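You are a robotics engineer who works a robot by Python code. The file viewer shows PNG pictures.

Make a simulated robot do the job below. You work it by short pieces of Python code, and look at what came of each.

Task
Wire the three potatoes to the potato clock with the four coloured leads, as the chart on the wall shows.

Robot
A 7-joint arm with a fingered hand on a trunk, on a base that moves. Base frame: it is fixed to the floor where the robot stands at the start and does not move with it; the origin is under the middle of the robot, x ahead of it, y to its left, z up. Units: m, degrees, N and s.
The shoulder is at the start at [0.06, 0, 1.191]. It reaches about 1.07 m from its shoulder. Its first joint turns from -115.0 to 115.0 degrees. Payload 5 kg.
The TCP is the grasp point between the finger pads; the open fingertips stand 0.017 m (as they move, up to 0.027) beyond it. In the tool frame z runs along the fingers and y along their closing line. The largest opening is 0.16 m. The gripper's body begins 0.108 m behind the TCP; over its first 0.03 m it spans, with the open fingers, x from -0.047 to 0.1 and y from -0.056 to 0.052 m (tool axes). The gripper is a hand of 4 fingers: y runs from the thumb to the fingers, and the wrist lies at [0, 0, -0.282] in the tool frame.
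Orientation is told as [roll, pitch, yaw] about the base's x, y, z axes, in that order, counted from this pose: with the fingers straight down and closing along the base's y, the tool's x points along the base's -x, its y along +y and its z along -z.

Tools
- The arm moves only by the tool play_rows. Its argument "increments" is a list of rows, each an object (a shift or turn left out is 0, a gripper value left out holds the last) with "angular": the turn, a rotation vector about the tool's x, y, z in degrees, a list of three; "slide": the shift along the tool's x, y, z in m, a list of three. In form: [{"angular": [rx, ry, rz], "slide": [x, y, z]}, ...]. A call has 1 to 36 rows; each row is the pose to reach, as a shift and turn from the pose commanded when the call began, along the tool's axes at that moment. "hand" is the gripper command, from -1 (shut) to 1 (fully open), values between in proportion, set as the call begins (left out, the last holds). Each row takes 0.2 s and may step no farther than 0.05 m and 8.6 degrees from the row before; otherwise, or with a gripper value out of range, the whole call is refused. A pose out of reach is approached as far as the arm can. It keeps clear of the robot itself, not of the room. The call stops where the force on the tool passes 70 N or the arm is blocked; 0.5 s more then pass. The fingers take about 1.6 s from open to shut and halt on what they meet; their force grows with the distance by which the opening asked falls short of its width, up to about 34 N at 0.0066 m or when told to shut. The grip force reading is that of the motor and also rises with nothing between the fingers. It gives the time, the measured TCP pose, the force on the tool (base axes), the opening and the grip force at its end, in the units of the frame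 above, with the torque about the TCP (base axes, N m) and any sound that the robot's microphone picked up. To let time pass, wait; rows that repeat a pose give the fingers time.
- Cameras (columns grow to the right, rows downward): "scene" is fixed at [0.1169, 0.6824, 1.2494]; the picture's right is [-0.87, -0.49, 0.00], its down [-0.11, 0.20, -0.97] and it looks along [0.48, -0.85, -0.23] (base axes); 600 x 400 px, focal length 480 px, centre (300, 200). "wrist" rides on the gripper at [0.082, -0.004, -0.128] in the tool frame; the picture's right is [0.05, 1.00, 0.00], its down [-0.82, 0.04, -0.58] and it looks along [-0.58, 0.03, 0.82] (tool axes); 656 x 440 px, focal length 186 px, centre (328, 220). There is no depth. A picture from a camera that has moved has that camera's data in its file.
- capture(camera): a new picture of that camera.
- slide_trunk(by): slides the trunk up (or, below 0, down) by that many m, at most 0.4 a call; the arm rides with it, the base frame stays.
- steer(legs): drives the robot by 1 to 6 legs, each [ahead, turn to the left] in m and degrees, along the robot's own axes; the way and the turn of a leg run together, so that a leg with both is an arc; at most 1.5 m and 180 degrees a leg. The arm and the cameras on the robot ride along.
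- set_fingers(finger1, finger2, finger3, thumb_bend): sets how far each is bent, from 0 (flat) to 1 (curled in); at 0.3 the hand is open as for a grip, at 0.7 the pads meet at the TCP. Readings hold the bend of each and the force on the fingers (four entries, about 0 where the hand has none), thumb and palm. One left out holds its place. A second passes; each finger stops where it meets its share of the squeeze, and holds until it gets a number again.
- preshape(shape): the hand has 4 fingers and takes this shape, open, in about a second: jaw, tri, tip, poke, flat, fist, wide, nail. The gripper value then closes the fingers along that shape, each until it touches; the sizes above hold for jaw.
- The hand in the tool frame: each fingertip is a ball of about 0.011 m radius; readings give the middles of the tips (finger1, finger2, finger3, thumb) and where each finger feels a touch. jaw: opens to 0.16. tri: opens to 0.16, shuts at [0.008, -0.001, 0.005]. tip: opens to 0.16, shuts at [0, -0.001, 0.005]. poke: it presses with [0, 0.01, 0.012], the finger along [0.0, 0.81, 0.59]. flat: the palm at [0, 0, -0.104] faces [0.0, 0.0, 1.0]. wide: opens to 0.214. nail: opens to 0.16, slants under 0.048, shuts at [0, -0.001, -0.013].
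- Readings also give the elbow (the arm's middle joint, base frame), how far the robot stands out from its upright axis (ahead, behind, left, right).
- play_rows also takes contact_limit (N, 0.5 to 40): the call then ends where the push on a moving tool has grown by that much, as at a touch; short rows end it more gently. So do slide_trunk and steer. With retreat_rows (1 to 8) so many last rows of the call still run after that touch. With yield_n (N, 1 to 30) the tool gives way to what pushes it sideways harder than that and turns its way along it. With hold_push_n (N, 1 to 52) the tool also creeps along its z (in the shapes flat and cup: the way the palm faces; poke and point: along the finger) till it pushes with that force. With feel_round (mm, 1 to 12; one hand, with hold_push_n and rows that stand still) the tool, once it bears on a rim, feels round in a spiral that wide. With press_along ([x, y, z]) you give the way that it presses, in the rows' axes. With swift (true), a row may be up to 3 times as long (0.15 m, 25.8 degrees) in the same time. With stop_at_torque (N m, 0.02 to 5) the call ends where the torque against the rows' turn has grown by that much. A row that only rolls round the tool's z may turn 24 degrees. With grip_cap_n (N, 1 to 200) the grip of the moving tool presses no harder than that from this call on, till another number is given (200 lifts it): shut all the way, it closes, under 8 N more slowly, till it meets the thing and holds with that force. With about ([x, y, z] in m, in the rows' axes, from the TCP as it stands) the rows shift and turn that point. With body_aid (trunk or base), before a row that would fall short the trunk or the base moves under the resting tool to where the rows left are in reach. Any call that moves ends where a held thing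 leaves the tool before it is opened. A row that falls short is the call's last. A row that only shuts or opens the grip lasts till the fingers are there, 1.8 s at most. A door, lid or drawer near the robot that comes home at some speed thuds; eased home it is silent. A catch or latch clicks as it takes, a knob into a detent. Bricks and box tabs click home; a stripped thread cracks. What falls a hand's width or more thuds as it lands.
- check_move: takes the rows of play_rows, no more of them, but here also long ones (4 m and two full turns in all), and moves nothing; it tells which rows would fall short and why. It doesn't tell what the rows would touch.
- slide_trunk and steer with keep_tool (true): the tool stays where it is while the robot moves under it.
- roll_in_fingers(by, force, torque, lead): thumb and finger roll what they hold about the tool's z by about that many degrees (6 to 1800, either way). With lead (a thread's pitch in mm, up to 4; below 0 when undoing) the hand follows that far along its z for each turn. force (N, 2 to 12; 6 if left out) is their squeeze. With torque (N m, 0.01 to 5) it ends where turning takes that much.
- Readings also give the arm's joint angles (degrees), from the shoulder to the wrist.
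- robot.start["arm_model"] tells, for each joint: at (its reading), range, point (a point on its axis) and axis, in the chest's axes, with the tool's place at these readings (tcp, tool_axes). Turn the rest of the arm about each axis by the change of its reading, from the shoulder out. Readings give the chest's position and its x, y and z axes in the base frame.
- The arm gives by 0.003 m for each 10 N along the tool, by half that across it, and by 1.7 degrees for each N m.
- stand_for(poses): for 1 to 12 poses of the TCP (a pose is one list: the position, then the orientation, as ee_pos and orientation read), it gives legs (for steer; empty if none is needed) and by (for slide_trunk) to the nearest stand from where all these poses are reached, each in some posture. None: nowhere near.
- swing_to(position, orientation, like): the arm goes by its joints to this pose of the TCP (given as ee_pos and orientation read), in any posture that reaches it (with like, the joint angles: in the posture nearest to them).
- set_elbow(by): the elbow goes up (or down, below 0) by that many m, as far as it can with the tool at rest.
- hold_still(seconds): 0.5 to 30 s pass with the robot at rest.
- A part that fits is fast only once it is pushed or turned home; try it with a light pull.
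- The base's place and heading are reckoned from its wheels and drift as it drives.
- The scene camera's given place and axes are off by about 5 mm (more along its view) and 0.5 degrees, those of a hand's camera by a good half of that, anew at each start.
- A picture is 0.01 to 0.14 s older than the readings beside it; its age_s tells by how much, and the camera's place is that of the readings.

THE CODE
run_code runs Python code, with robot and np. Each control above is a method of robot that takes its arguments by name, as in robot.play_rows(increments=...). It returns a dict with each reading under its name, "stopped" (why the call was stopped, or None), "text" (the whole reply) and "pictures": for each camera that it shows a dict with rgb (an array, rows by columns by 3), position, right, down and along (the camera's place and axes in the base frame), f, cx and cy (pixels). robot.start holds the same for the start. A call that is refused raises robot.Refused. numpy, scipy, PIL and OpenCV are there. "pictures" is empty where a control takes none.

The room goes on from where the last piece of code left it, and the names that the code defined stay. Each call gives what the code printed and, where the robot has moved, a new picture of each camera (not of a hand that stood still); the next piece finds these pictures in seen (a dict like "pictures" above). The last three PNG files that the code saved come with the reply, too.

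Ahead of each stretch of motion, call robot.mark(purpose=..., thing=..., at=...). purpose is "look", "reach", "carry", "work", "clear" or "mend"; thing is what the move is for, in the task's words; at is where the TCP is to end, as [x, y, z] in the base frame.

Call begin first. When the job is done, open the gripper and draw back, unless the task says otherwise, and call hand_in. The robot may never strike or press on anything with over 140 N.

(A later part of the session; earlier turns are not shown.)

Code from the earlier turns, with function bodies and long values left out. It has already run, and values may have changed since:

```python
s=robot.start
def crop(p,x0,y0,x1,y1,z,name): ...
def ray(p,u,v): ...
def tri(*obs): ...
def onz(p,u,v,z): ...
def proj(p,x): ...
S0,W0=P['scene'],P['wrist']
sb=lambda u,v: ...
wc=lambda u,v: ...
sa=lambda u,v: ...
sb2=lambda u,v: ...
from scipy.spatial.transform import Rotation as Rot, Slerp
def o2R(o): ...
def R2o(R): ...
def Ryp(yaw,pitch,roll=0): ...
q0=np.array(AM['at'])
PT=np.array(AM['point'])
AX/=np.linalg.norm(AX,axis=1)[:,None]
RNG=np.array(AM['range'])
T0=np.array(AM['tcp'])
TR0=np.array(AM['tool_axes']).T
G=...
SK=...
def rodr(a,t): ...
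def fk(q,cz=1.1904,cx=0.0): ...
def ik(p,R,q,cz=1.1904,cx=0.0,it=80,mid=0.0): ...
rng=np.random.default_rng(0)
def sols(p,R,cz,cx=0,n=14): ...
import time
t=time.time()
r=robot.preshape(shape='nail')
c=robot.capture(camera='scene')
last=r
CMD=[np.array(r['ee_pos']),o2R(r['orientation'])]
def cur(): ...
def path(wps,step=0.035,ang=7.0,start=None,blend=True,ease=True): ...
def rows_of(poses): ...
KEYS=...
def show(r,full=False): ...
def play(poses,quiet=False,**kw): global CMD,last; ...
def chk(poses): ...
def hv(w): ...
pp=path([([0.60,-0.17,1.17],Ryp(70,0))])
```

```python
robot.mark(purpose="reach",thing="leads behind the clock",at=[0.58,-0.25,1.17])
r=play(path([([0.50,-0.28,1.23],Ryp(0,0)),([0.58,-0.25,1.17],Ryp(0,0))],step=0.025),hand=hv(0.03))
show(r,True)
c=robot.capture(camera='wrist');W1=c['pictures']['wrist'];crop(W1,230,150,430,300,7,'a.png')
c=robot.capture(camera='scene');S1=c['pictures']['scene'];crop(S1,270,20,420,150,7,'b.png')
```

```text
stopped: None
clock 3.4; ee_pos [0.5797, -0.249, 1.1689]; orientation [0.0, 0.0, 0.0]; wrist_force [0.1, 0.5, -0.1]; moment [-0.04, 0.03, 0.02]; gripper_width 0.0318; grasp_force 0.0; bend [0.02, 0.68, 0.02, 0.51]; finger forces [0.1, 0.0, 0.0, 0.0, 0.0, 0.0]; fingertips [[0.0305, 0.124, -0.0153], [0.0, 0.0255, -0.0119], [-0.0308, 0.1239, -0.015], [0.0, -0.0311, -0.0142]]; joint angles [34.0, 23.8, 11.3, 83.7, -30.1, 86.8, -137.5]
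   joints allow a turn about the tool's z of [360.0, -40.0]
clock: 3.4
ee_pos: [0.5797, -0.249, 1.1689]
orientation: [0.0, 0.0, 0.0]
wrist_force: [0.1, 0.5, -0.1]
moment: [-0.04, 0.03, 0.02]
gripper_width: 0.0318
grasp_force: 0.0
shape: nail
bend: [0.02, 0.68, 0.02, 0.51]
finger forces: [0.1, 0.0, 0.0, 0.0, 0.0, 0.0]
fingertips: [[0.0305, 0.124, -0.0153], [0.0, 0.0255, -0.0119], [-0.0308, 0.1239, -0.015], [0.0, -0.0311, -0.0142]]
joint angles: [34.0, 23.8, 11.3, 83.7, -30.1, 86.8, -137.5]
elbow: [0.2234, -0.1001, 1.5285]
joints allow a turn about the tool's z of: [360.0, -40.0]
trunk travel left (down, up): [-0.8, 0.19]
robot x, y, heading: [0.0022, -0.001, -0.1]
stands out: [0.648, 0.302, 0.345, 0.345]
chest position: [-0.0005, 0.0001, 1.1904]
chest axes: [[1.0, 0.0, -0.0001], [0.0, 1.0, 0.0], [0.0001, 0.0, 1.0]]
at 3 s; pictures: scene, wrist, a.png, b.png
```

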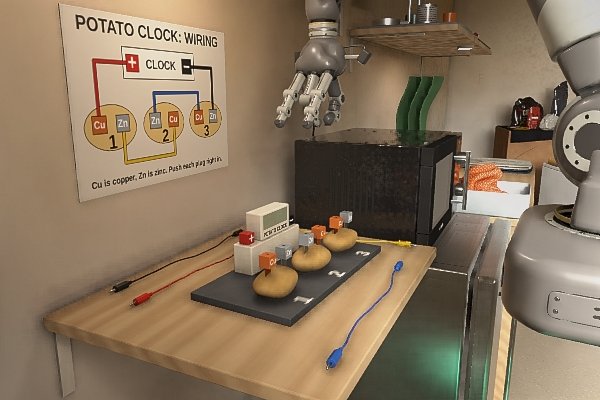

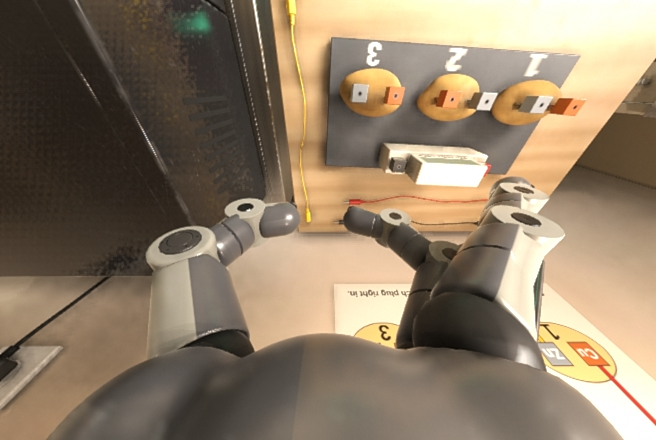

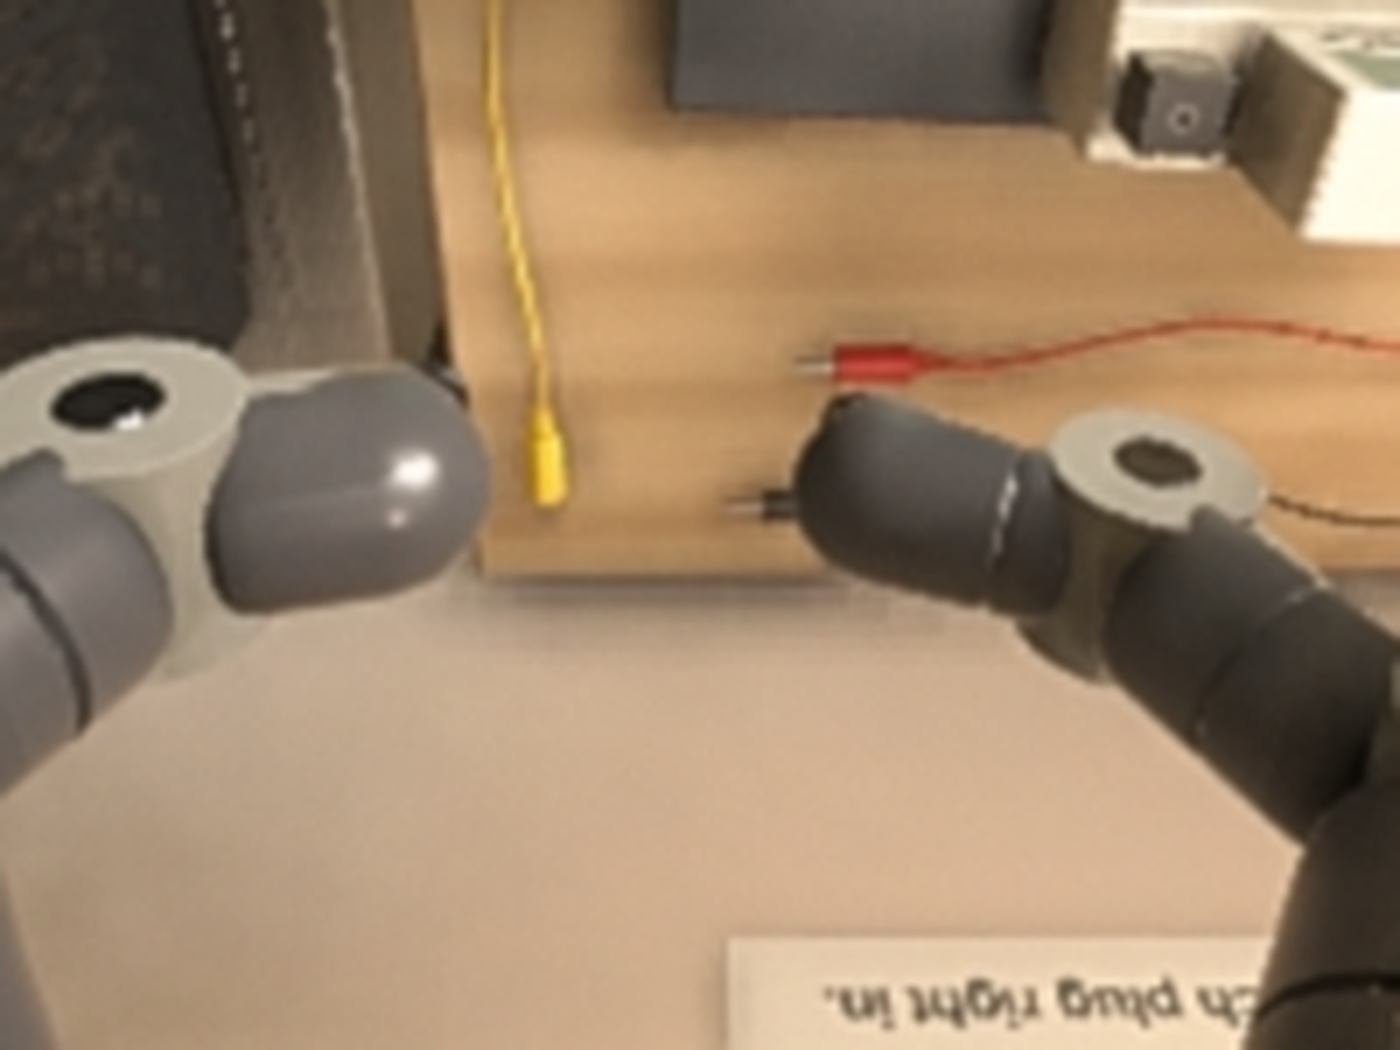

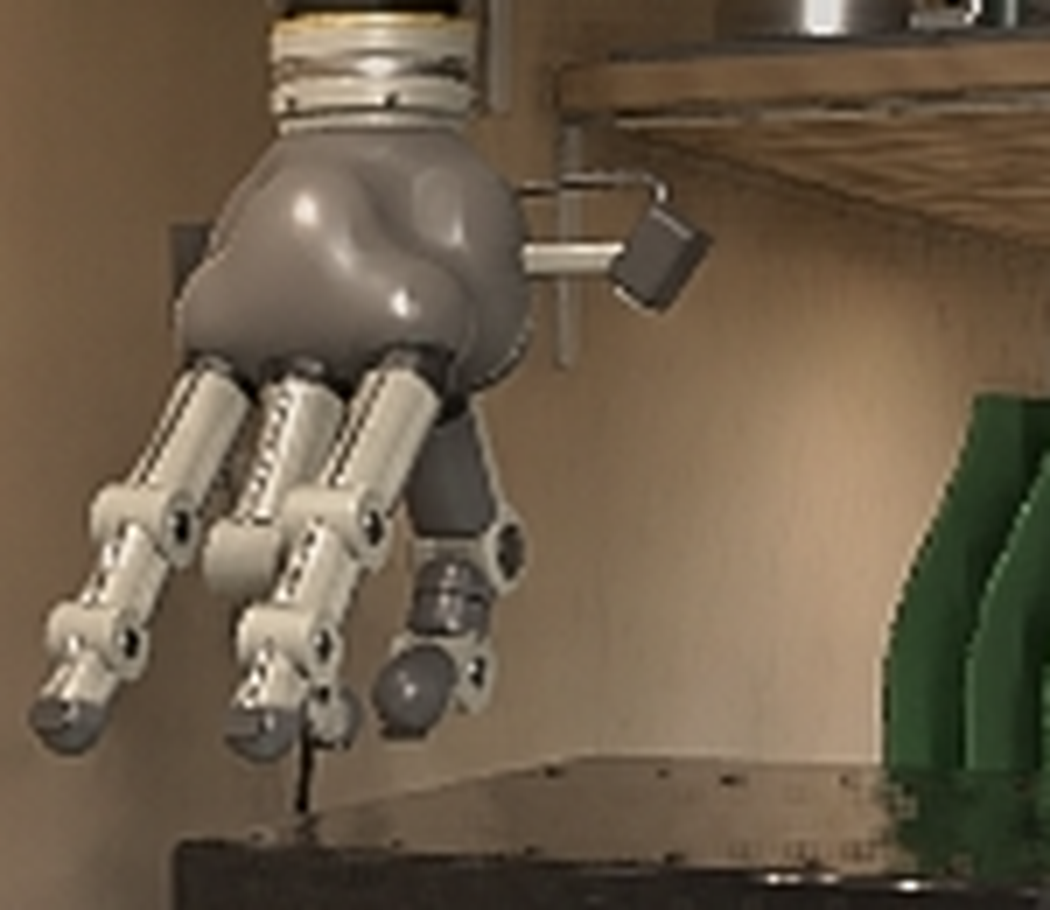

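```python
r=robot.set_fingers(finger1=1.0,finger3=1.0,finger2=0.62,thumb_bend=0.62);last=r;show(r)
c=robot.capture(camera='wrist');W2=c['pictures']['wrist'];crop(W2,130,100,530,400,3.5,'a.png')
c=robot.capture(camera='scene');S2=c['pictures']['scene'];crop(S2,270,20,420,150,7,'b.png')
```

```text
stopped: None
clock 4.7; ee_pos [0.5794, -0.2493, 1.169]; orientation [0.0, -0.1, 0.0]; wrist_force [0.7, 0.0, 0.0]; moment [-0.01, -0.01, -0.01]; gripper_width 0.0752; grasp_force 0.1; bend [0.42, 0.67, 0.42, 0.62]; finger forces [0.0, 0.1, 0.1, 0.0, 0.0, 0.0]; fingertips [[0.0301, 0.0635, 0.0151], [-0.0005, 0.0201, 0.0004], [-0.0293, 0.0633, 0.0149], [0.0003, -0.0197, -0.0024]]; joint angles [34.1, 23.8, 11.3, 83.8, -30.0, 86.6, -137.5]
   mean force [0.08, -0.13, 0.06]
at 5 s; pictures: scene, wrist, a.png, b.png
```

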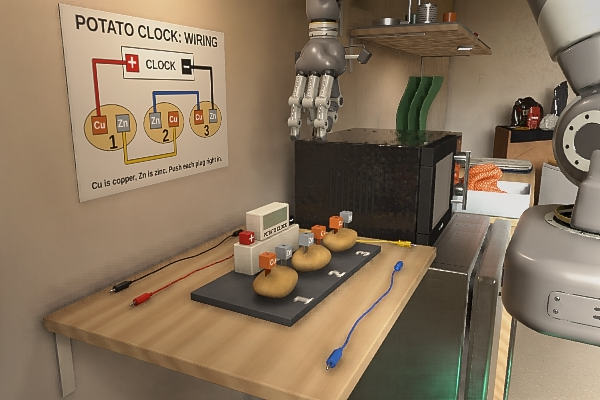

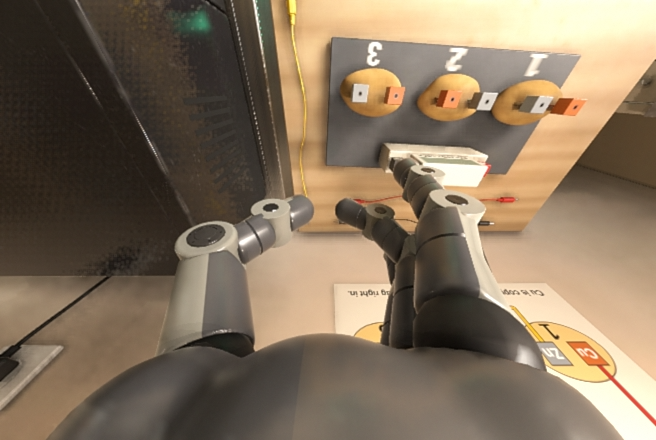

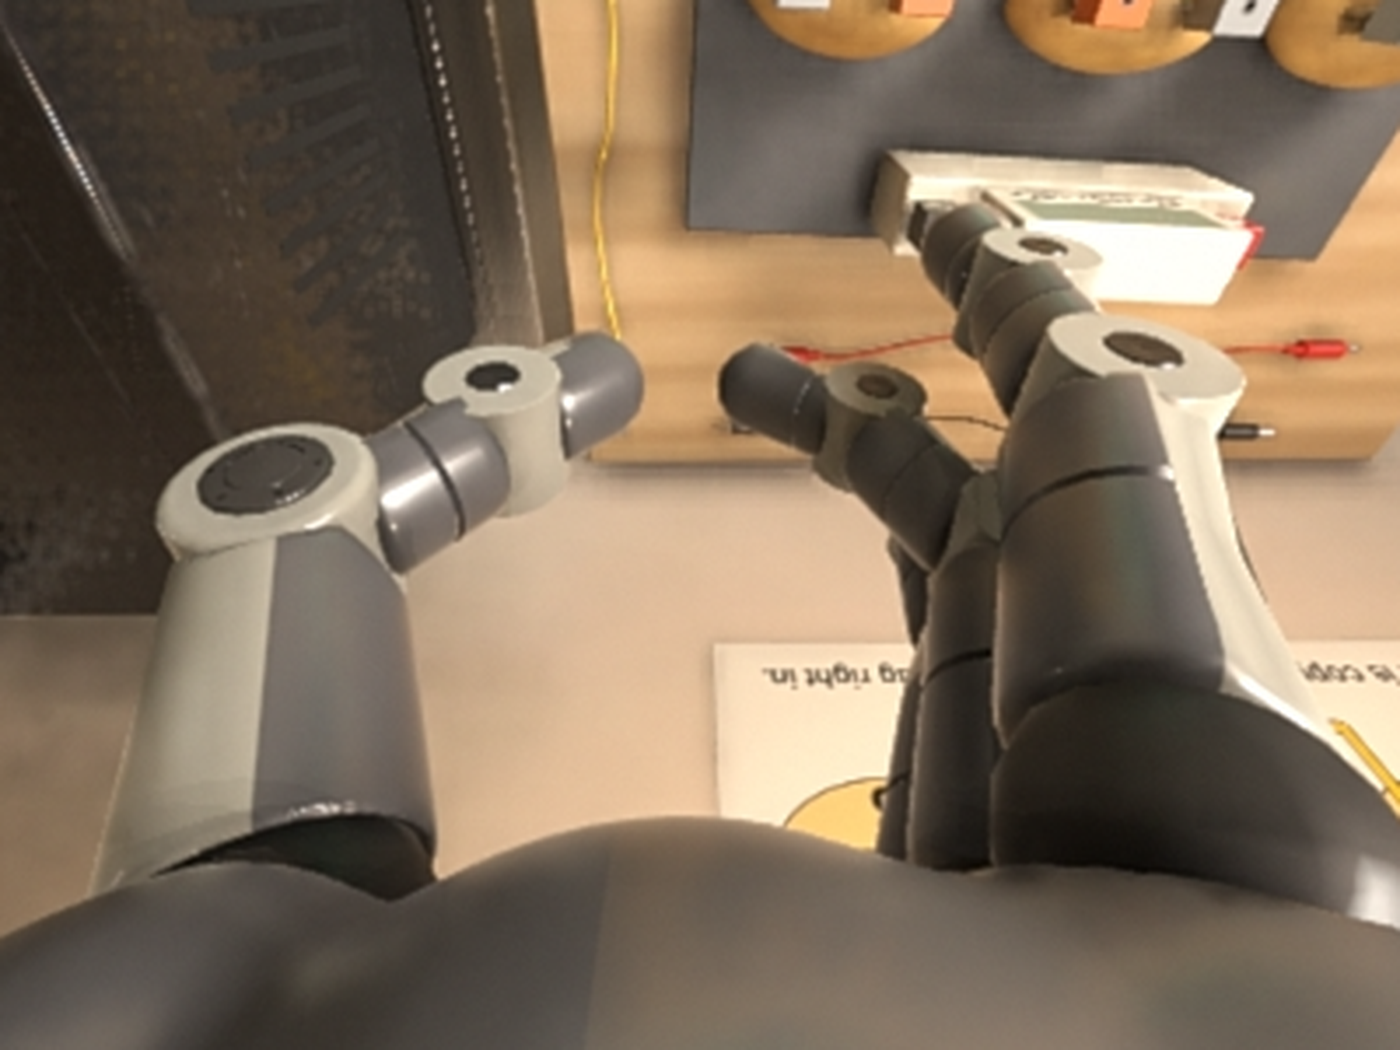

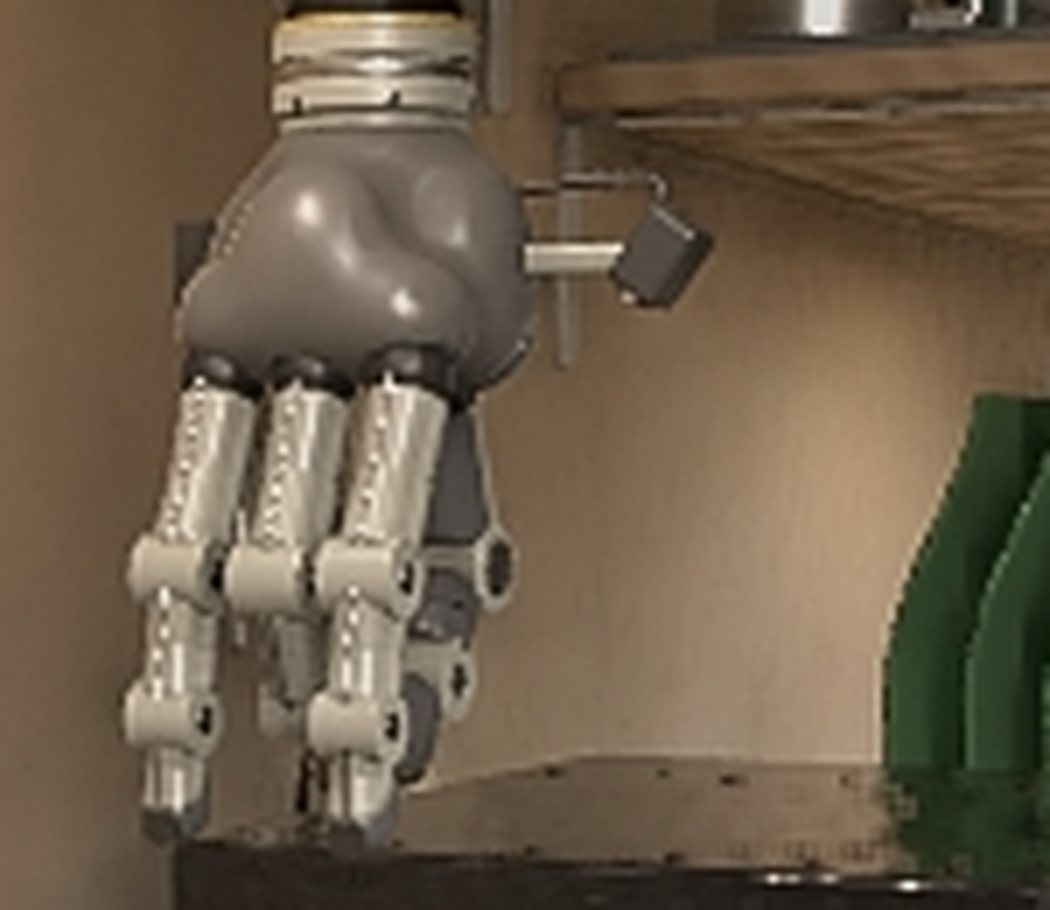

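```python
c=robot.capture(camera='wrist');print(c['text'])
r=robot.hold_still(seconds=1.0);last=r;show(r)
c=robot.capture(camera='wrist');W2=c['pictures']['wrist'];crop(W2,130,100,530,400,3.5,'a.png')
c=robot.capture(camera='scene');S2=c['pictures']['scene'];crop(S2,270,20,420,150,7,'b.png')
```

```text
taken
stopped: None
clock 5.7; ee_pos [0.5794, -0.2493, 1.169]; orientation [0.0, -0.1, 0.0]; wrist_force [-0.3, 0.2, 0.2]; moment [-0.03, -0.02, -0.01]; gripper_width 0.0284; grasp_force 0.1; bend [0.72, 0.62, 0.72, 0.62]; finger forces [0.0, 0.0, 0.0, 0.0, 0.0, 0.0]; fingertips [[0.0293, 0.0018, 0.0073], [-0.0007, 0.0267, 0.0064], [-0.0301, 0.0021, 0.0076], [0.0, -0.029, 0.0037]]; joint angles [34.1, 23.8, 11.3, 83.8, -30.0, 86.6, -137.5]
   mean force [0.04, -0.04, 0.07]
at 6 s; pictures: scene, wrist, a.png, b.png
```

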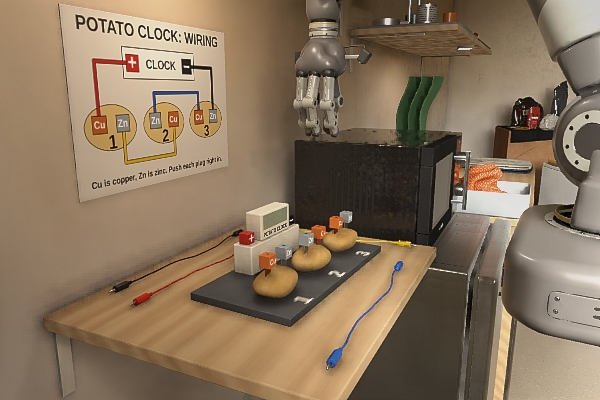

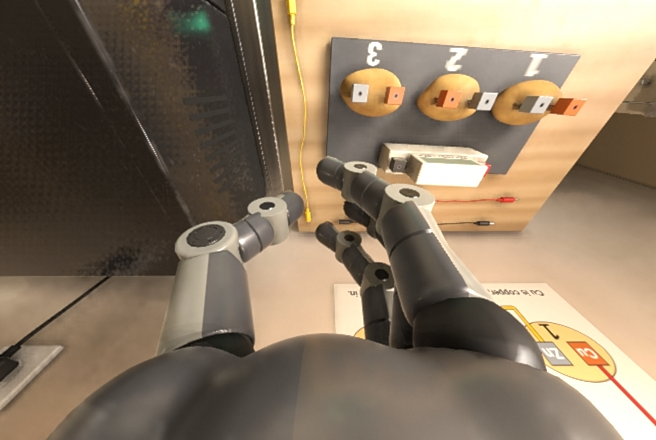

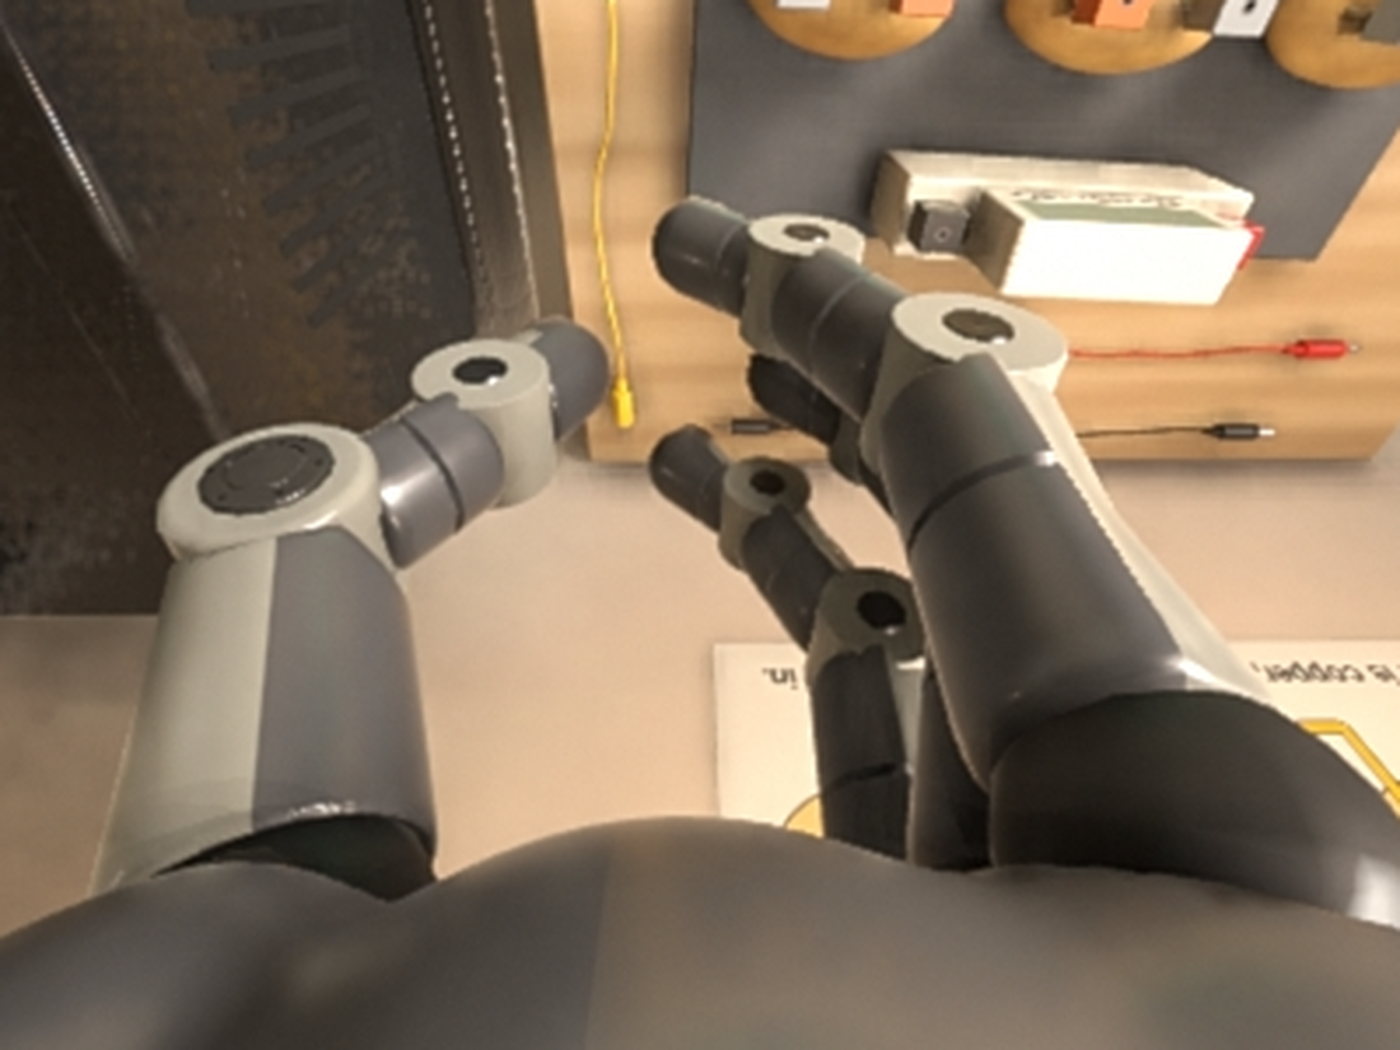

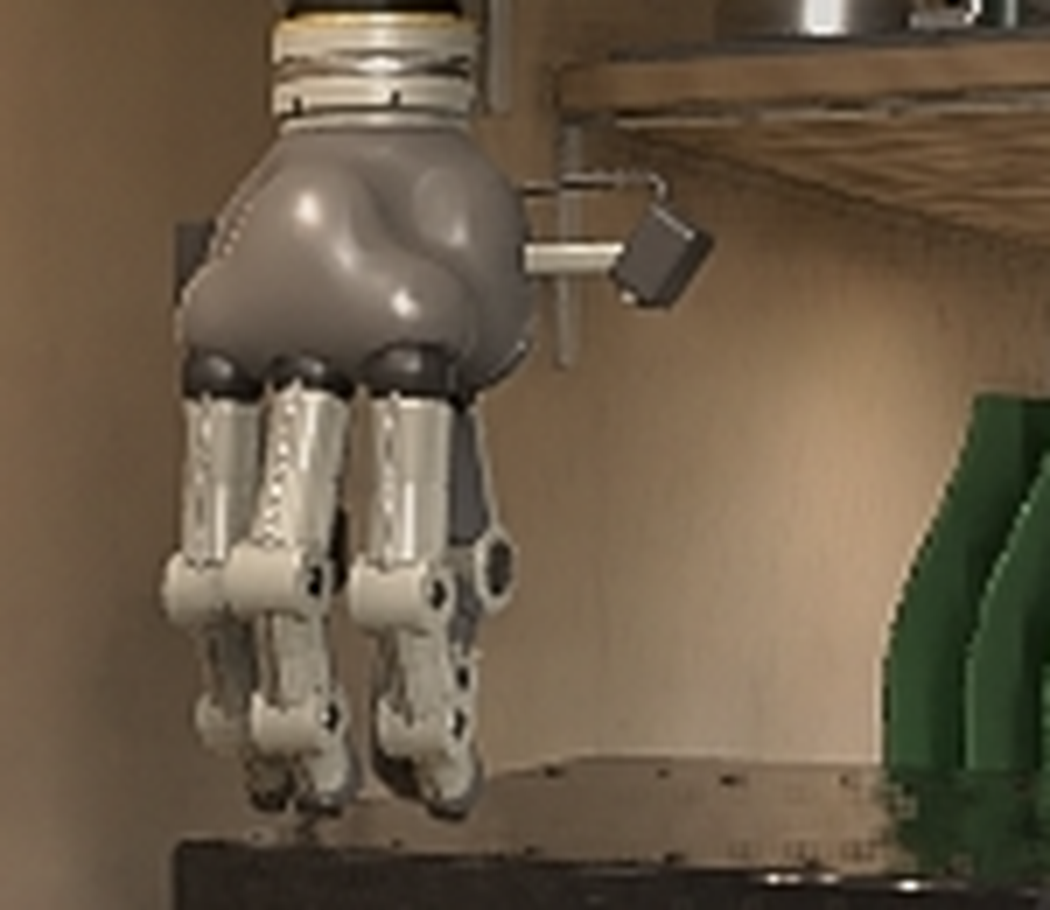

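```python
r=robot.hold_still(seconds=1.2);last=r;show(r)
c=robot.capture(camera='wrist');W3=c['pictures']['wrist'];crop(W3,130,100,530,400,3.5,'a.png')
c=robot.capture(camera='scene');S3=c['pictures']['scene'];crop(S3,270,20,420,150,7,'b.png')
crop(W2,320,20,600,250,5.5,'c.png')
```

```text
stopped: None
clock 6.9; ee_pos [0.5794, -0.2493, 1.169]; orientation [0.0, -0.1, 0.0]; wrist_force [-0.3, 0.6, -0.3]; moment [-0.01, 0.01, -0.01]; gripper_width 0.0215; grasp_force 0.0; bend [0.84, 0.62, 0.84, 0.62]; finger forces [0.0, 0.0, 0.1, 0.0, 0.0, 0.0]; fingertips [[0.0302, -0.0208, -0.0133], [-0.0007, 0.0267, 0.0064], [-0.0305, -0.0197, -0.0138], [0.0, -0.029, 0.0037]]; joint angles [34.1, 23.8, 11.4, 83.8, -30.0, 86.6, -137.5]
   mean force [0.18, -0.07, 0.08]
at 7 s; pictures: scene, wrist, a.png, b.png, c.png
```

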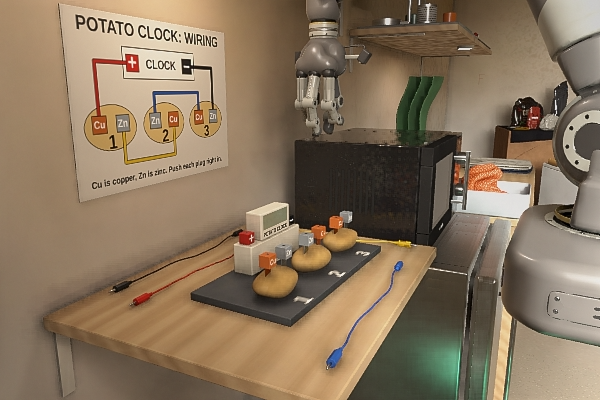

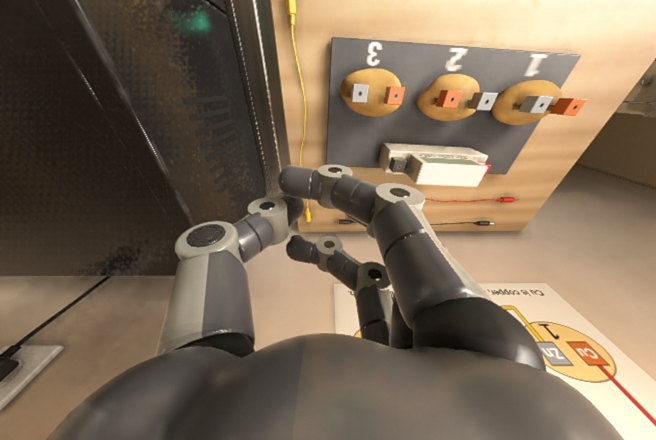

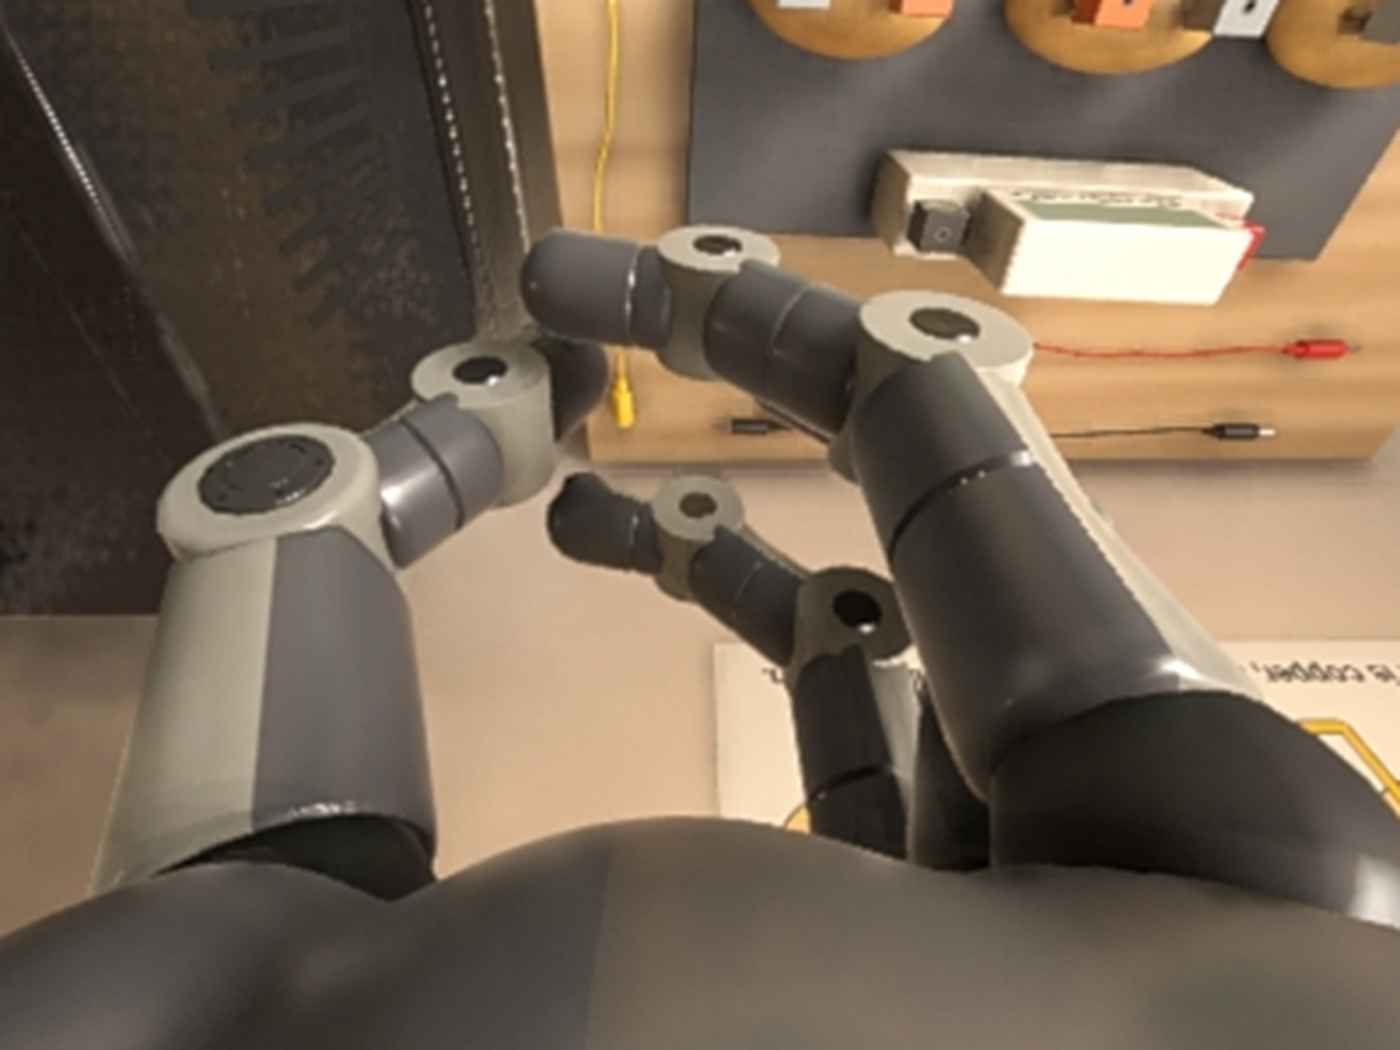

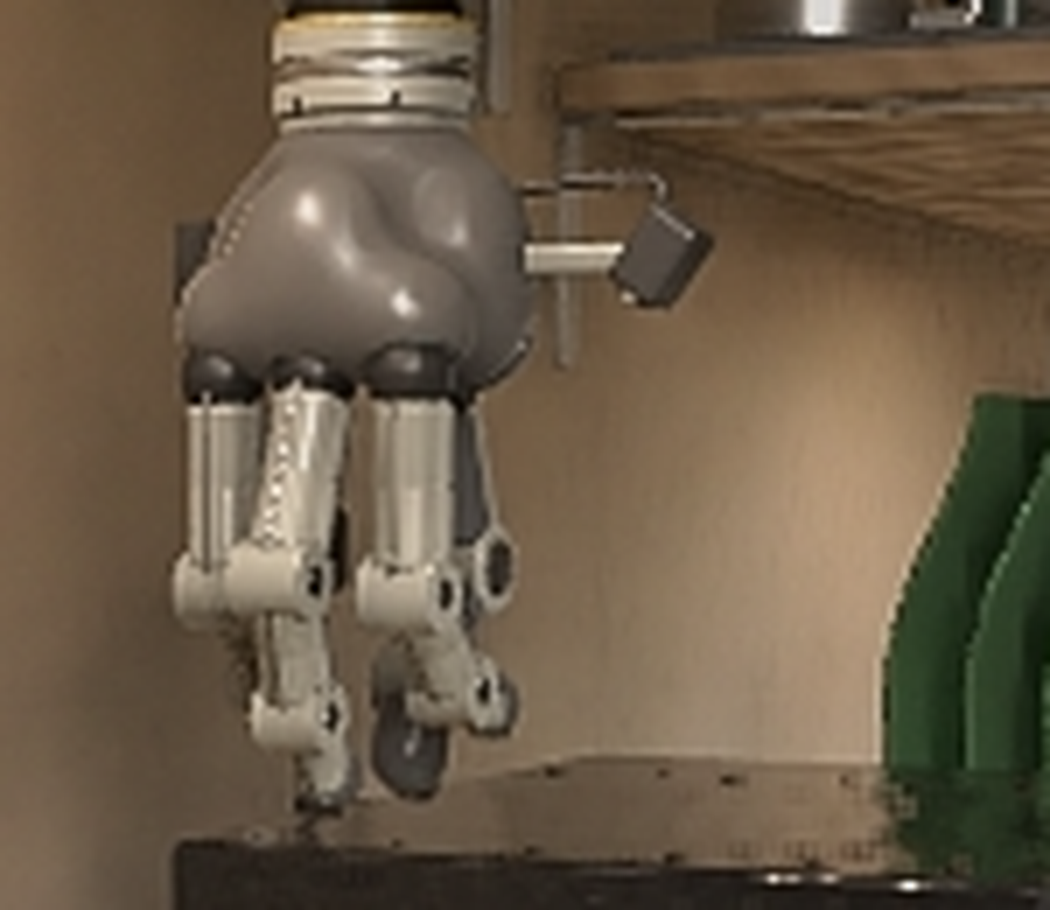

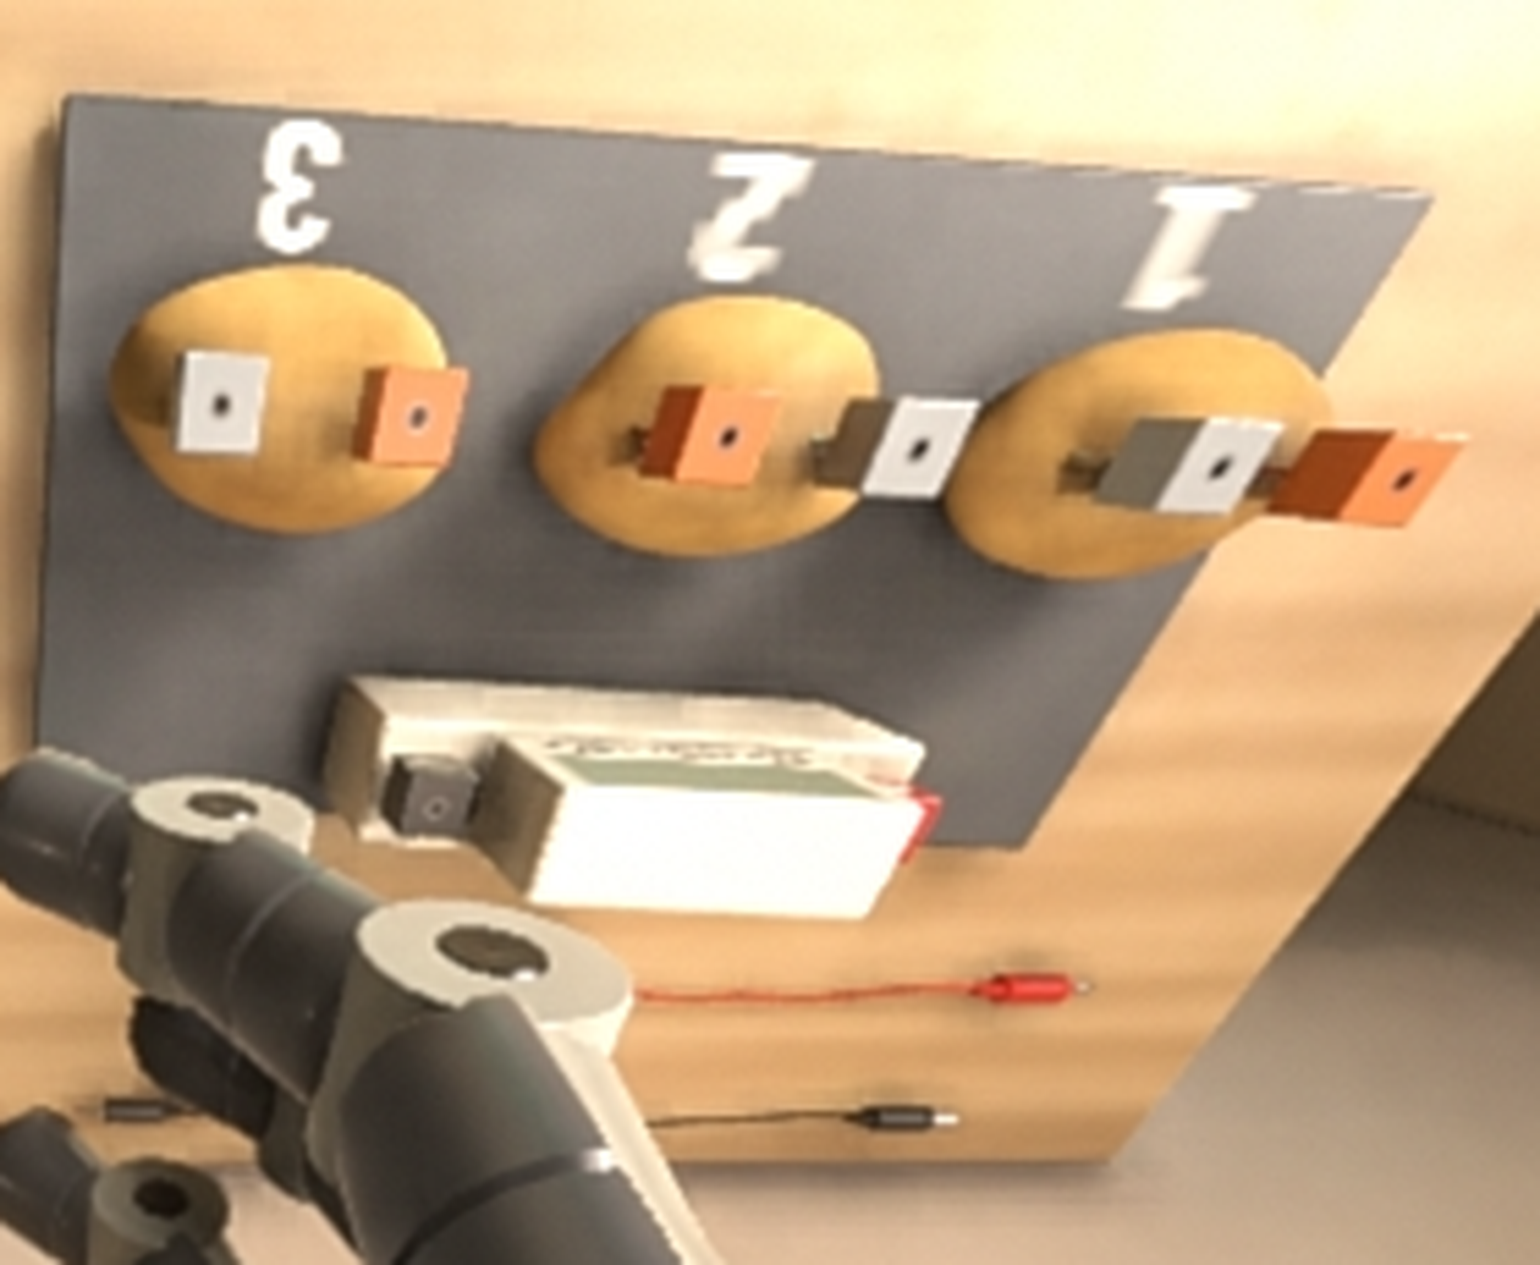

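```python
def totool(p,pos,R):
    q=dict(p);q['position']=R.T@(np.array(p['position'])-pos)
    for k in('right','down','along'):q[k]=R.T@np.array(p[k])
    return q
def onx(p,u,v,x):
    o,d=ray(p,u,v);return o+d*(x-o[0])/d[0]
WT=totool(W3,*cur());print({k:v for k,v in WT.items() if k!='rgb'})
print('thumb gen',onx(WT,130+478/3.5,100+370/3.5,0.014),onx(WT,130+262/3.5,100+476/3.5,0.016))
print('thumb nail',onx(WT,245,207,0.014),onx(WT,181,241,0.016))
print('f2 nail',onx(WT,395,216,0.012),onx(WT,443,250,0.013))
print('f1 .72',onx(WT,130+805/3.5,100+232/3.5,0.042),onx(WT,130+978/3.5,100+325/3.5,0.043))
print('f1 .84',onx(WT,130+716/3.5,100+245/3.5,0.042),onx(WT,130+944/3.5,100+324/3.5,0.043))
w2=lambda u,v:(W2,320+u/5.5,20+v/5.5)
obs={'Cu1':[wc(1003,553),w2(1404,480),sb(526,441)],'Zn1':[wc(898,549),w2(1220,467),sb(622,391)],'Zn2':[w2(918,449),sb(757,321)],'Cu2':[w2(728,436),sb(833,274)],'Cu3':[wc(449,527),w2(418,417),sb(938,221)],'Zn3':[wc(340,523),w2(221,404),sb(997,190)],'minus':[wc(447,697),w2(434,806)],
 'bNL':[wc(1033,357),w2(1433,193),sb(665,835)],'bNR':[wc(243,316),w2(67,96),sb(1204,397)],'bFL':[w2(1024,849),sb(66,680)],'tFL':[w2(1108,1161),sa(82,650)],'chart':[(W0,364,297),(W1,230+728/7,150+938/7),(S0,228,166)],
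 'redLf':[w2(1068,988),sa(630,555)],'blkLf':[w2(931,1118),sa(508,478)],'dispFL':[w2(908,797),sb(495,208)],'dispFR':[w2(566,784),sb(652,143)],'dispBL':[w2(866,916),sb(397,195)],'dispBR':[w2(527,902),sb(572,132)]}
for n,o in obs.items():
    print(n,tri(*o), tri(*o[:2]) if len(o)==3 else '')
```

```text
{'position': array([ 0.0806, -0.0057, -0.1281]), 'right': array([ 0.0516,  0.9987, -0.0016]), 'down': array([-0.8157,  0.0413, -0.5771]), 'along': array([-0.5762,  0.031 ,  0.8167]), 'f': 185.6, 'cx': 328.0, 'cy': 220.0, 'age_s': 0.019}
thumb gen [ 0.014  -0.0437 -0.02  ] [ 0.016  -0.0653 -0.0553]
thumb nail [ 0.014  -0.0571 -0.0228] [ 0.016  -0.0745 -0.0596]
f2 nail [ 0.012   0.0439 -0.0229] [ 0.013   0.0599 -0.0559]
f1 .72 [ 0.042   0.0166 -0.0136] [ 0.043   0.0344 -0.0502]
f1 .84 [ 0.042   0.0003 -0.0224] [ 0.043   0.0297 -0.0504]
Cu1 (array([0.5047, 0.0895, 0.9974]), [0.0026, 0.0026, 0.0047]) (array([0.5022, 0.0855, 0.999 ]), [0.0009, 0.0009])
Zn1 (array([0.5048, 0.0413, 0.9972]), [0.0022, 0.003, 0.0046]) (array([0.5019, 0.0362, 1.0005]), [0.0008, 0.0008])
Zn2 (array([ 0.5054, -0.0353,  0.9976]), [0.0038, 0.0038]) 
Cu2 (array([ 0.5054, -0.0849,  0.9997]), [0.004, 0.004]) 
Cu3 (array([ 0.5049, -0.1624,  0.998 ]), [0.0023, 0.003, 0.0051]) (array([ 0.5022, -0.1639,  0.9987]), [0.0005, 0.0005])
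Zn3 (array([ 0.505 , -0.2107,  0.9981]), [0.002, 0.0033, 0.005]) (array([ 0.5021, -0.2123,  1.0001]), [0.0005, 0.0005])
minus (array([ 0.6027, -0.1273,  0.9819]), [0.0009, 0.0009]) 
bNL (array([0.4395, 0.1284, 0.9201]), [0.0038, 0.0024, 0.0052]) (array([0.4372, 0.1283, 0.9185]), [0.0018, 0.0018])
bNR (array([ 0.4403, -0.2511,  0.9219]), [0.0034, 0.0026, 0.0058]) (array([ 0.4375, -0.2518,  0.9193]), [0.0004, 0.0004])
bFL (array([0.6299, 0.1326, 0.921 ]), [0.0027, 0.0027]) 
tFL (array([0.7886, 0.2876, 0.9053]), [0.0021, 0.0021]) 
chart (array([ 0.8234, -0.2236,  1.0657]), [0.0017, 0.0029, 0.004]) (array([ 0.8085, -0.2266,  1.0736]), [0.0001, 0.0001])
redLf (array([0.6912, 0.195 , 0.9157]), [0.0029, 0.0029]) 
blkLf (array([0.7618, 0.1756, 0.9149]), [0.0029, 0.0029]) 
dispFL (array([ 0.5831, -0.0137,  1.0257]), [0.0045, 0.0045]) 
dispFR (array([ 0.5843, -0.1082,  1.0262]), [0.0045, 0.0045]) 
dispBL (array([ 0.6165, -0.0085,  1.0269]), [0.0036, 0.0036]) 
dispBR (array([ 0.617 , -0.1084,  1.0265]), [0.0032, 0.0032])
at 7 s; pictures: none, as the robot has not moved
```

```python
w1=lambda u,v:(W1,230+u/7,150+v/7)
for n,o in [('redR tip',w1(797,368)),('redR front',w1(836,366)),('redR back',w1(914,364)),('redR end',w1(948,364)),('blkR tip',w1(728,505)),('blkR front',w1(763,505)),('yF front',w1(549,500)),('yF back',w1(547,438)),('tabFR',w1(483,575))]:
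    print(n,onz(*o,0.914))
print(tri(w1(836,366),wc(256,775)),tri(w1(763,505),wc(213,840)))
TH=35
print('R');chk(path([([0.66,-0.2,1.10],Ryp(45,30)),([0.713,-0.18,0.99],Ryp(90,TH)),([0.713,-0.18,0.92],Ryp(90,TH))]))
print('R2');chk(path([([0.713,-0.18,0.99],Ryp(90,TH)),([0.713,-0.18,0.92],Ryp(90,TH))]))
print('L');chk(path([([0.66,0.1,1.12],Ryp(-70,25)),([0.695,0.18,0.99],Ryp(-90,TH)),([0.695,0.18,0.92],Ryp(-90,TH)),([0.68,0.15,1.02],Ryp(-90,TH)),([0.62,0.05,1.08],Ryp(-90,-55)),([0.6,0.005,1.015],Ryp(-90,-55))]))
```

```text
redR tip [ 0.7169 -0.2052  0.914 ]
redR front [ 0.7154 -0.1921  0.914 ]
redR back [ 0.7133 -0.1659  0.914 ]
redR end [ 0.7127 -0.1544  0.914 ]
blkR tip [ 0.7752 -0.2245  0.914 ]
blkR front [ 0.7745 -0.2118  0.914 ]
yF front [ 0.7762 -0.2895  0.914 ]
yF back [ 0.7494 -0.29    0.914 ]
tabFR [ 0.8125 -0.3148  0.914 ]
(array([ 0.7175, -0.1919,  0.9108]), [0.0004, 0.0004]) (array([ 0.7759, -0.2113,  0.9117]), [0.0004, 0.0004])
R
would fall short: row 10, 11, 12, 13, 14, 15 (row 10: joint 7 at its end (1 is at the shoulder); short by 0.01 m and 3.0 degrees; another posture of the arm reaches the last pose; with body_aid the robot looks for a place from which the rows are in reach)
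fingertips at the last pose, as now bent (base frame): [[0.733, -0.197, 0.948], [0.686, -0.184, 0.915], [0.733, -0.148, 0.914], [0.742, -0.182, 0.916]]
R2
every row is in reach
fingertips at the last pose, as now bent (base frame): [[0.733, -0.197, 0.948], [0.686, -0.184, 0.915], [0.733, -0.148, 0.914], [0.742, -0.182, 0.916]]
L
every row is in reach
fingertips at the last pose, as now bent (base frame): [[0.58, 0.034, 0.998], [0.627, 0.0, 1.011], [0.58, -0.001, 1.047], [0.571, 0.002, 1.012]]
at 7 s; pictures: scene, wrist
```

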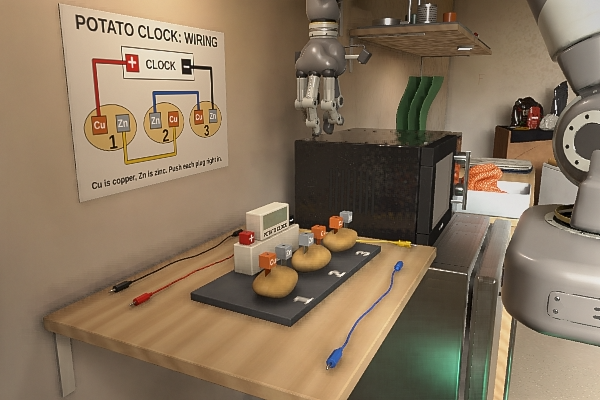

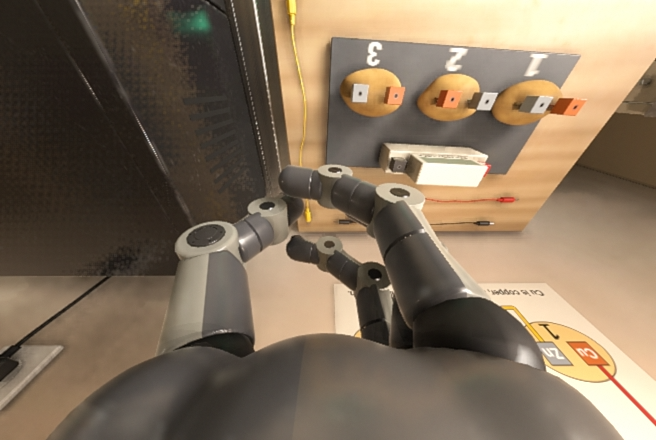

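```python
robot.mark(purpose="reach",thing="red lead, left plug",at=[0.694,0.172,0.975])
r=robot.set_fingers(finger1=0.42);last=r
pp=path([([0.65,0.03,1.13],Ryp(-60,20)),([0.69,0.15,1.04],Ryp(-88,TH)),([0.694,0.172,0.975],Ryp(-88,TH))],step=0.03,ang=6)
r=play(pp)
def snap(z=5,box=(228,130,428,280),sbox=None,sz=6):
    w=robot.capture(camera='wrist')['pictures']['wrist'];w['tcp']=cur();w['tips']=np.array(last['fingertips'])
    sc=robot.capture(camera='scene')['pictures']['scene']
    crop(w,*box,z,'a.png')
    if sbox is None:
        u,v=proj(sc,cur()[0]);sbox=(int(u)-70,int(v)-70,int(u)+70,int(v)+50)
    crop(sc,*sbox,sz,'b.png');print('wrist box',box,z,'scene box',sbox,sz)
    return w,sc
W4,S4=snap(7)
```

```text
stopped: None
clock 12.8; ee_pos [0.6932, 0.1719, 0.9726]; orientation [-0.1, 35.1, -88.0]; wrist_force [0.1, -0.1, 0.6]; moment [-0.04, -0.01, 0.03]; gripper_width 0.0854; grasp_force 0.0; bend [0.42, 0.62, 1.0, 0.62]; finger forces [0.0, 0.0, 0.1, 0.0, 0.0, 0.1]; fingertips [[0.0307, 0.0673, 0.0064], [-0.0007, 0.0267, 0.0064], [-0.0303, -0.0247, -0.0527], [0.0, -0.029, 0.0037]]; joint angles [5.9, 47.9, 10.3, 82.1, 15.7, 65.9, -39.4]
   joints allow a turn about the tool's z of [270.0, -170.0]
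wrist box (228, 130, 428, 280) 7 scene box (74, 195, 214, 315) 6
at 13 s; pictures: scene, wrist, a.png, b.png
```

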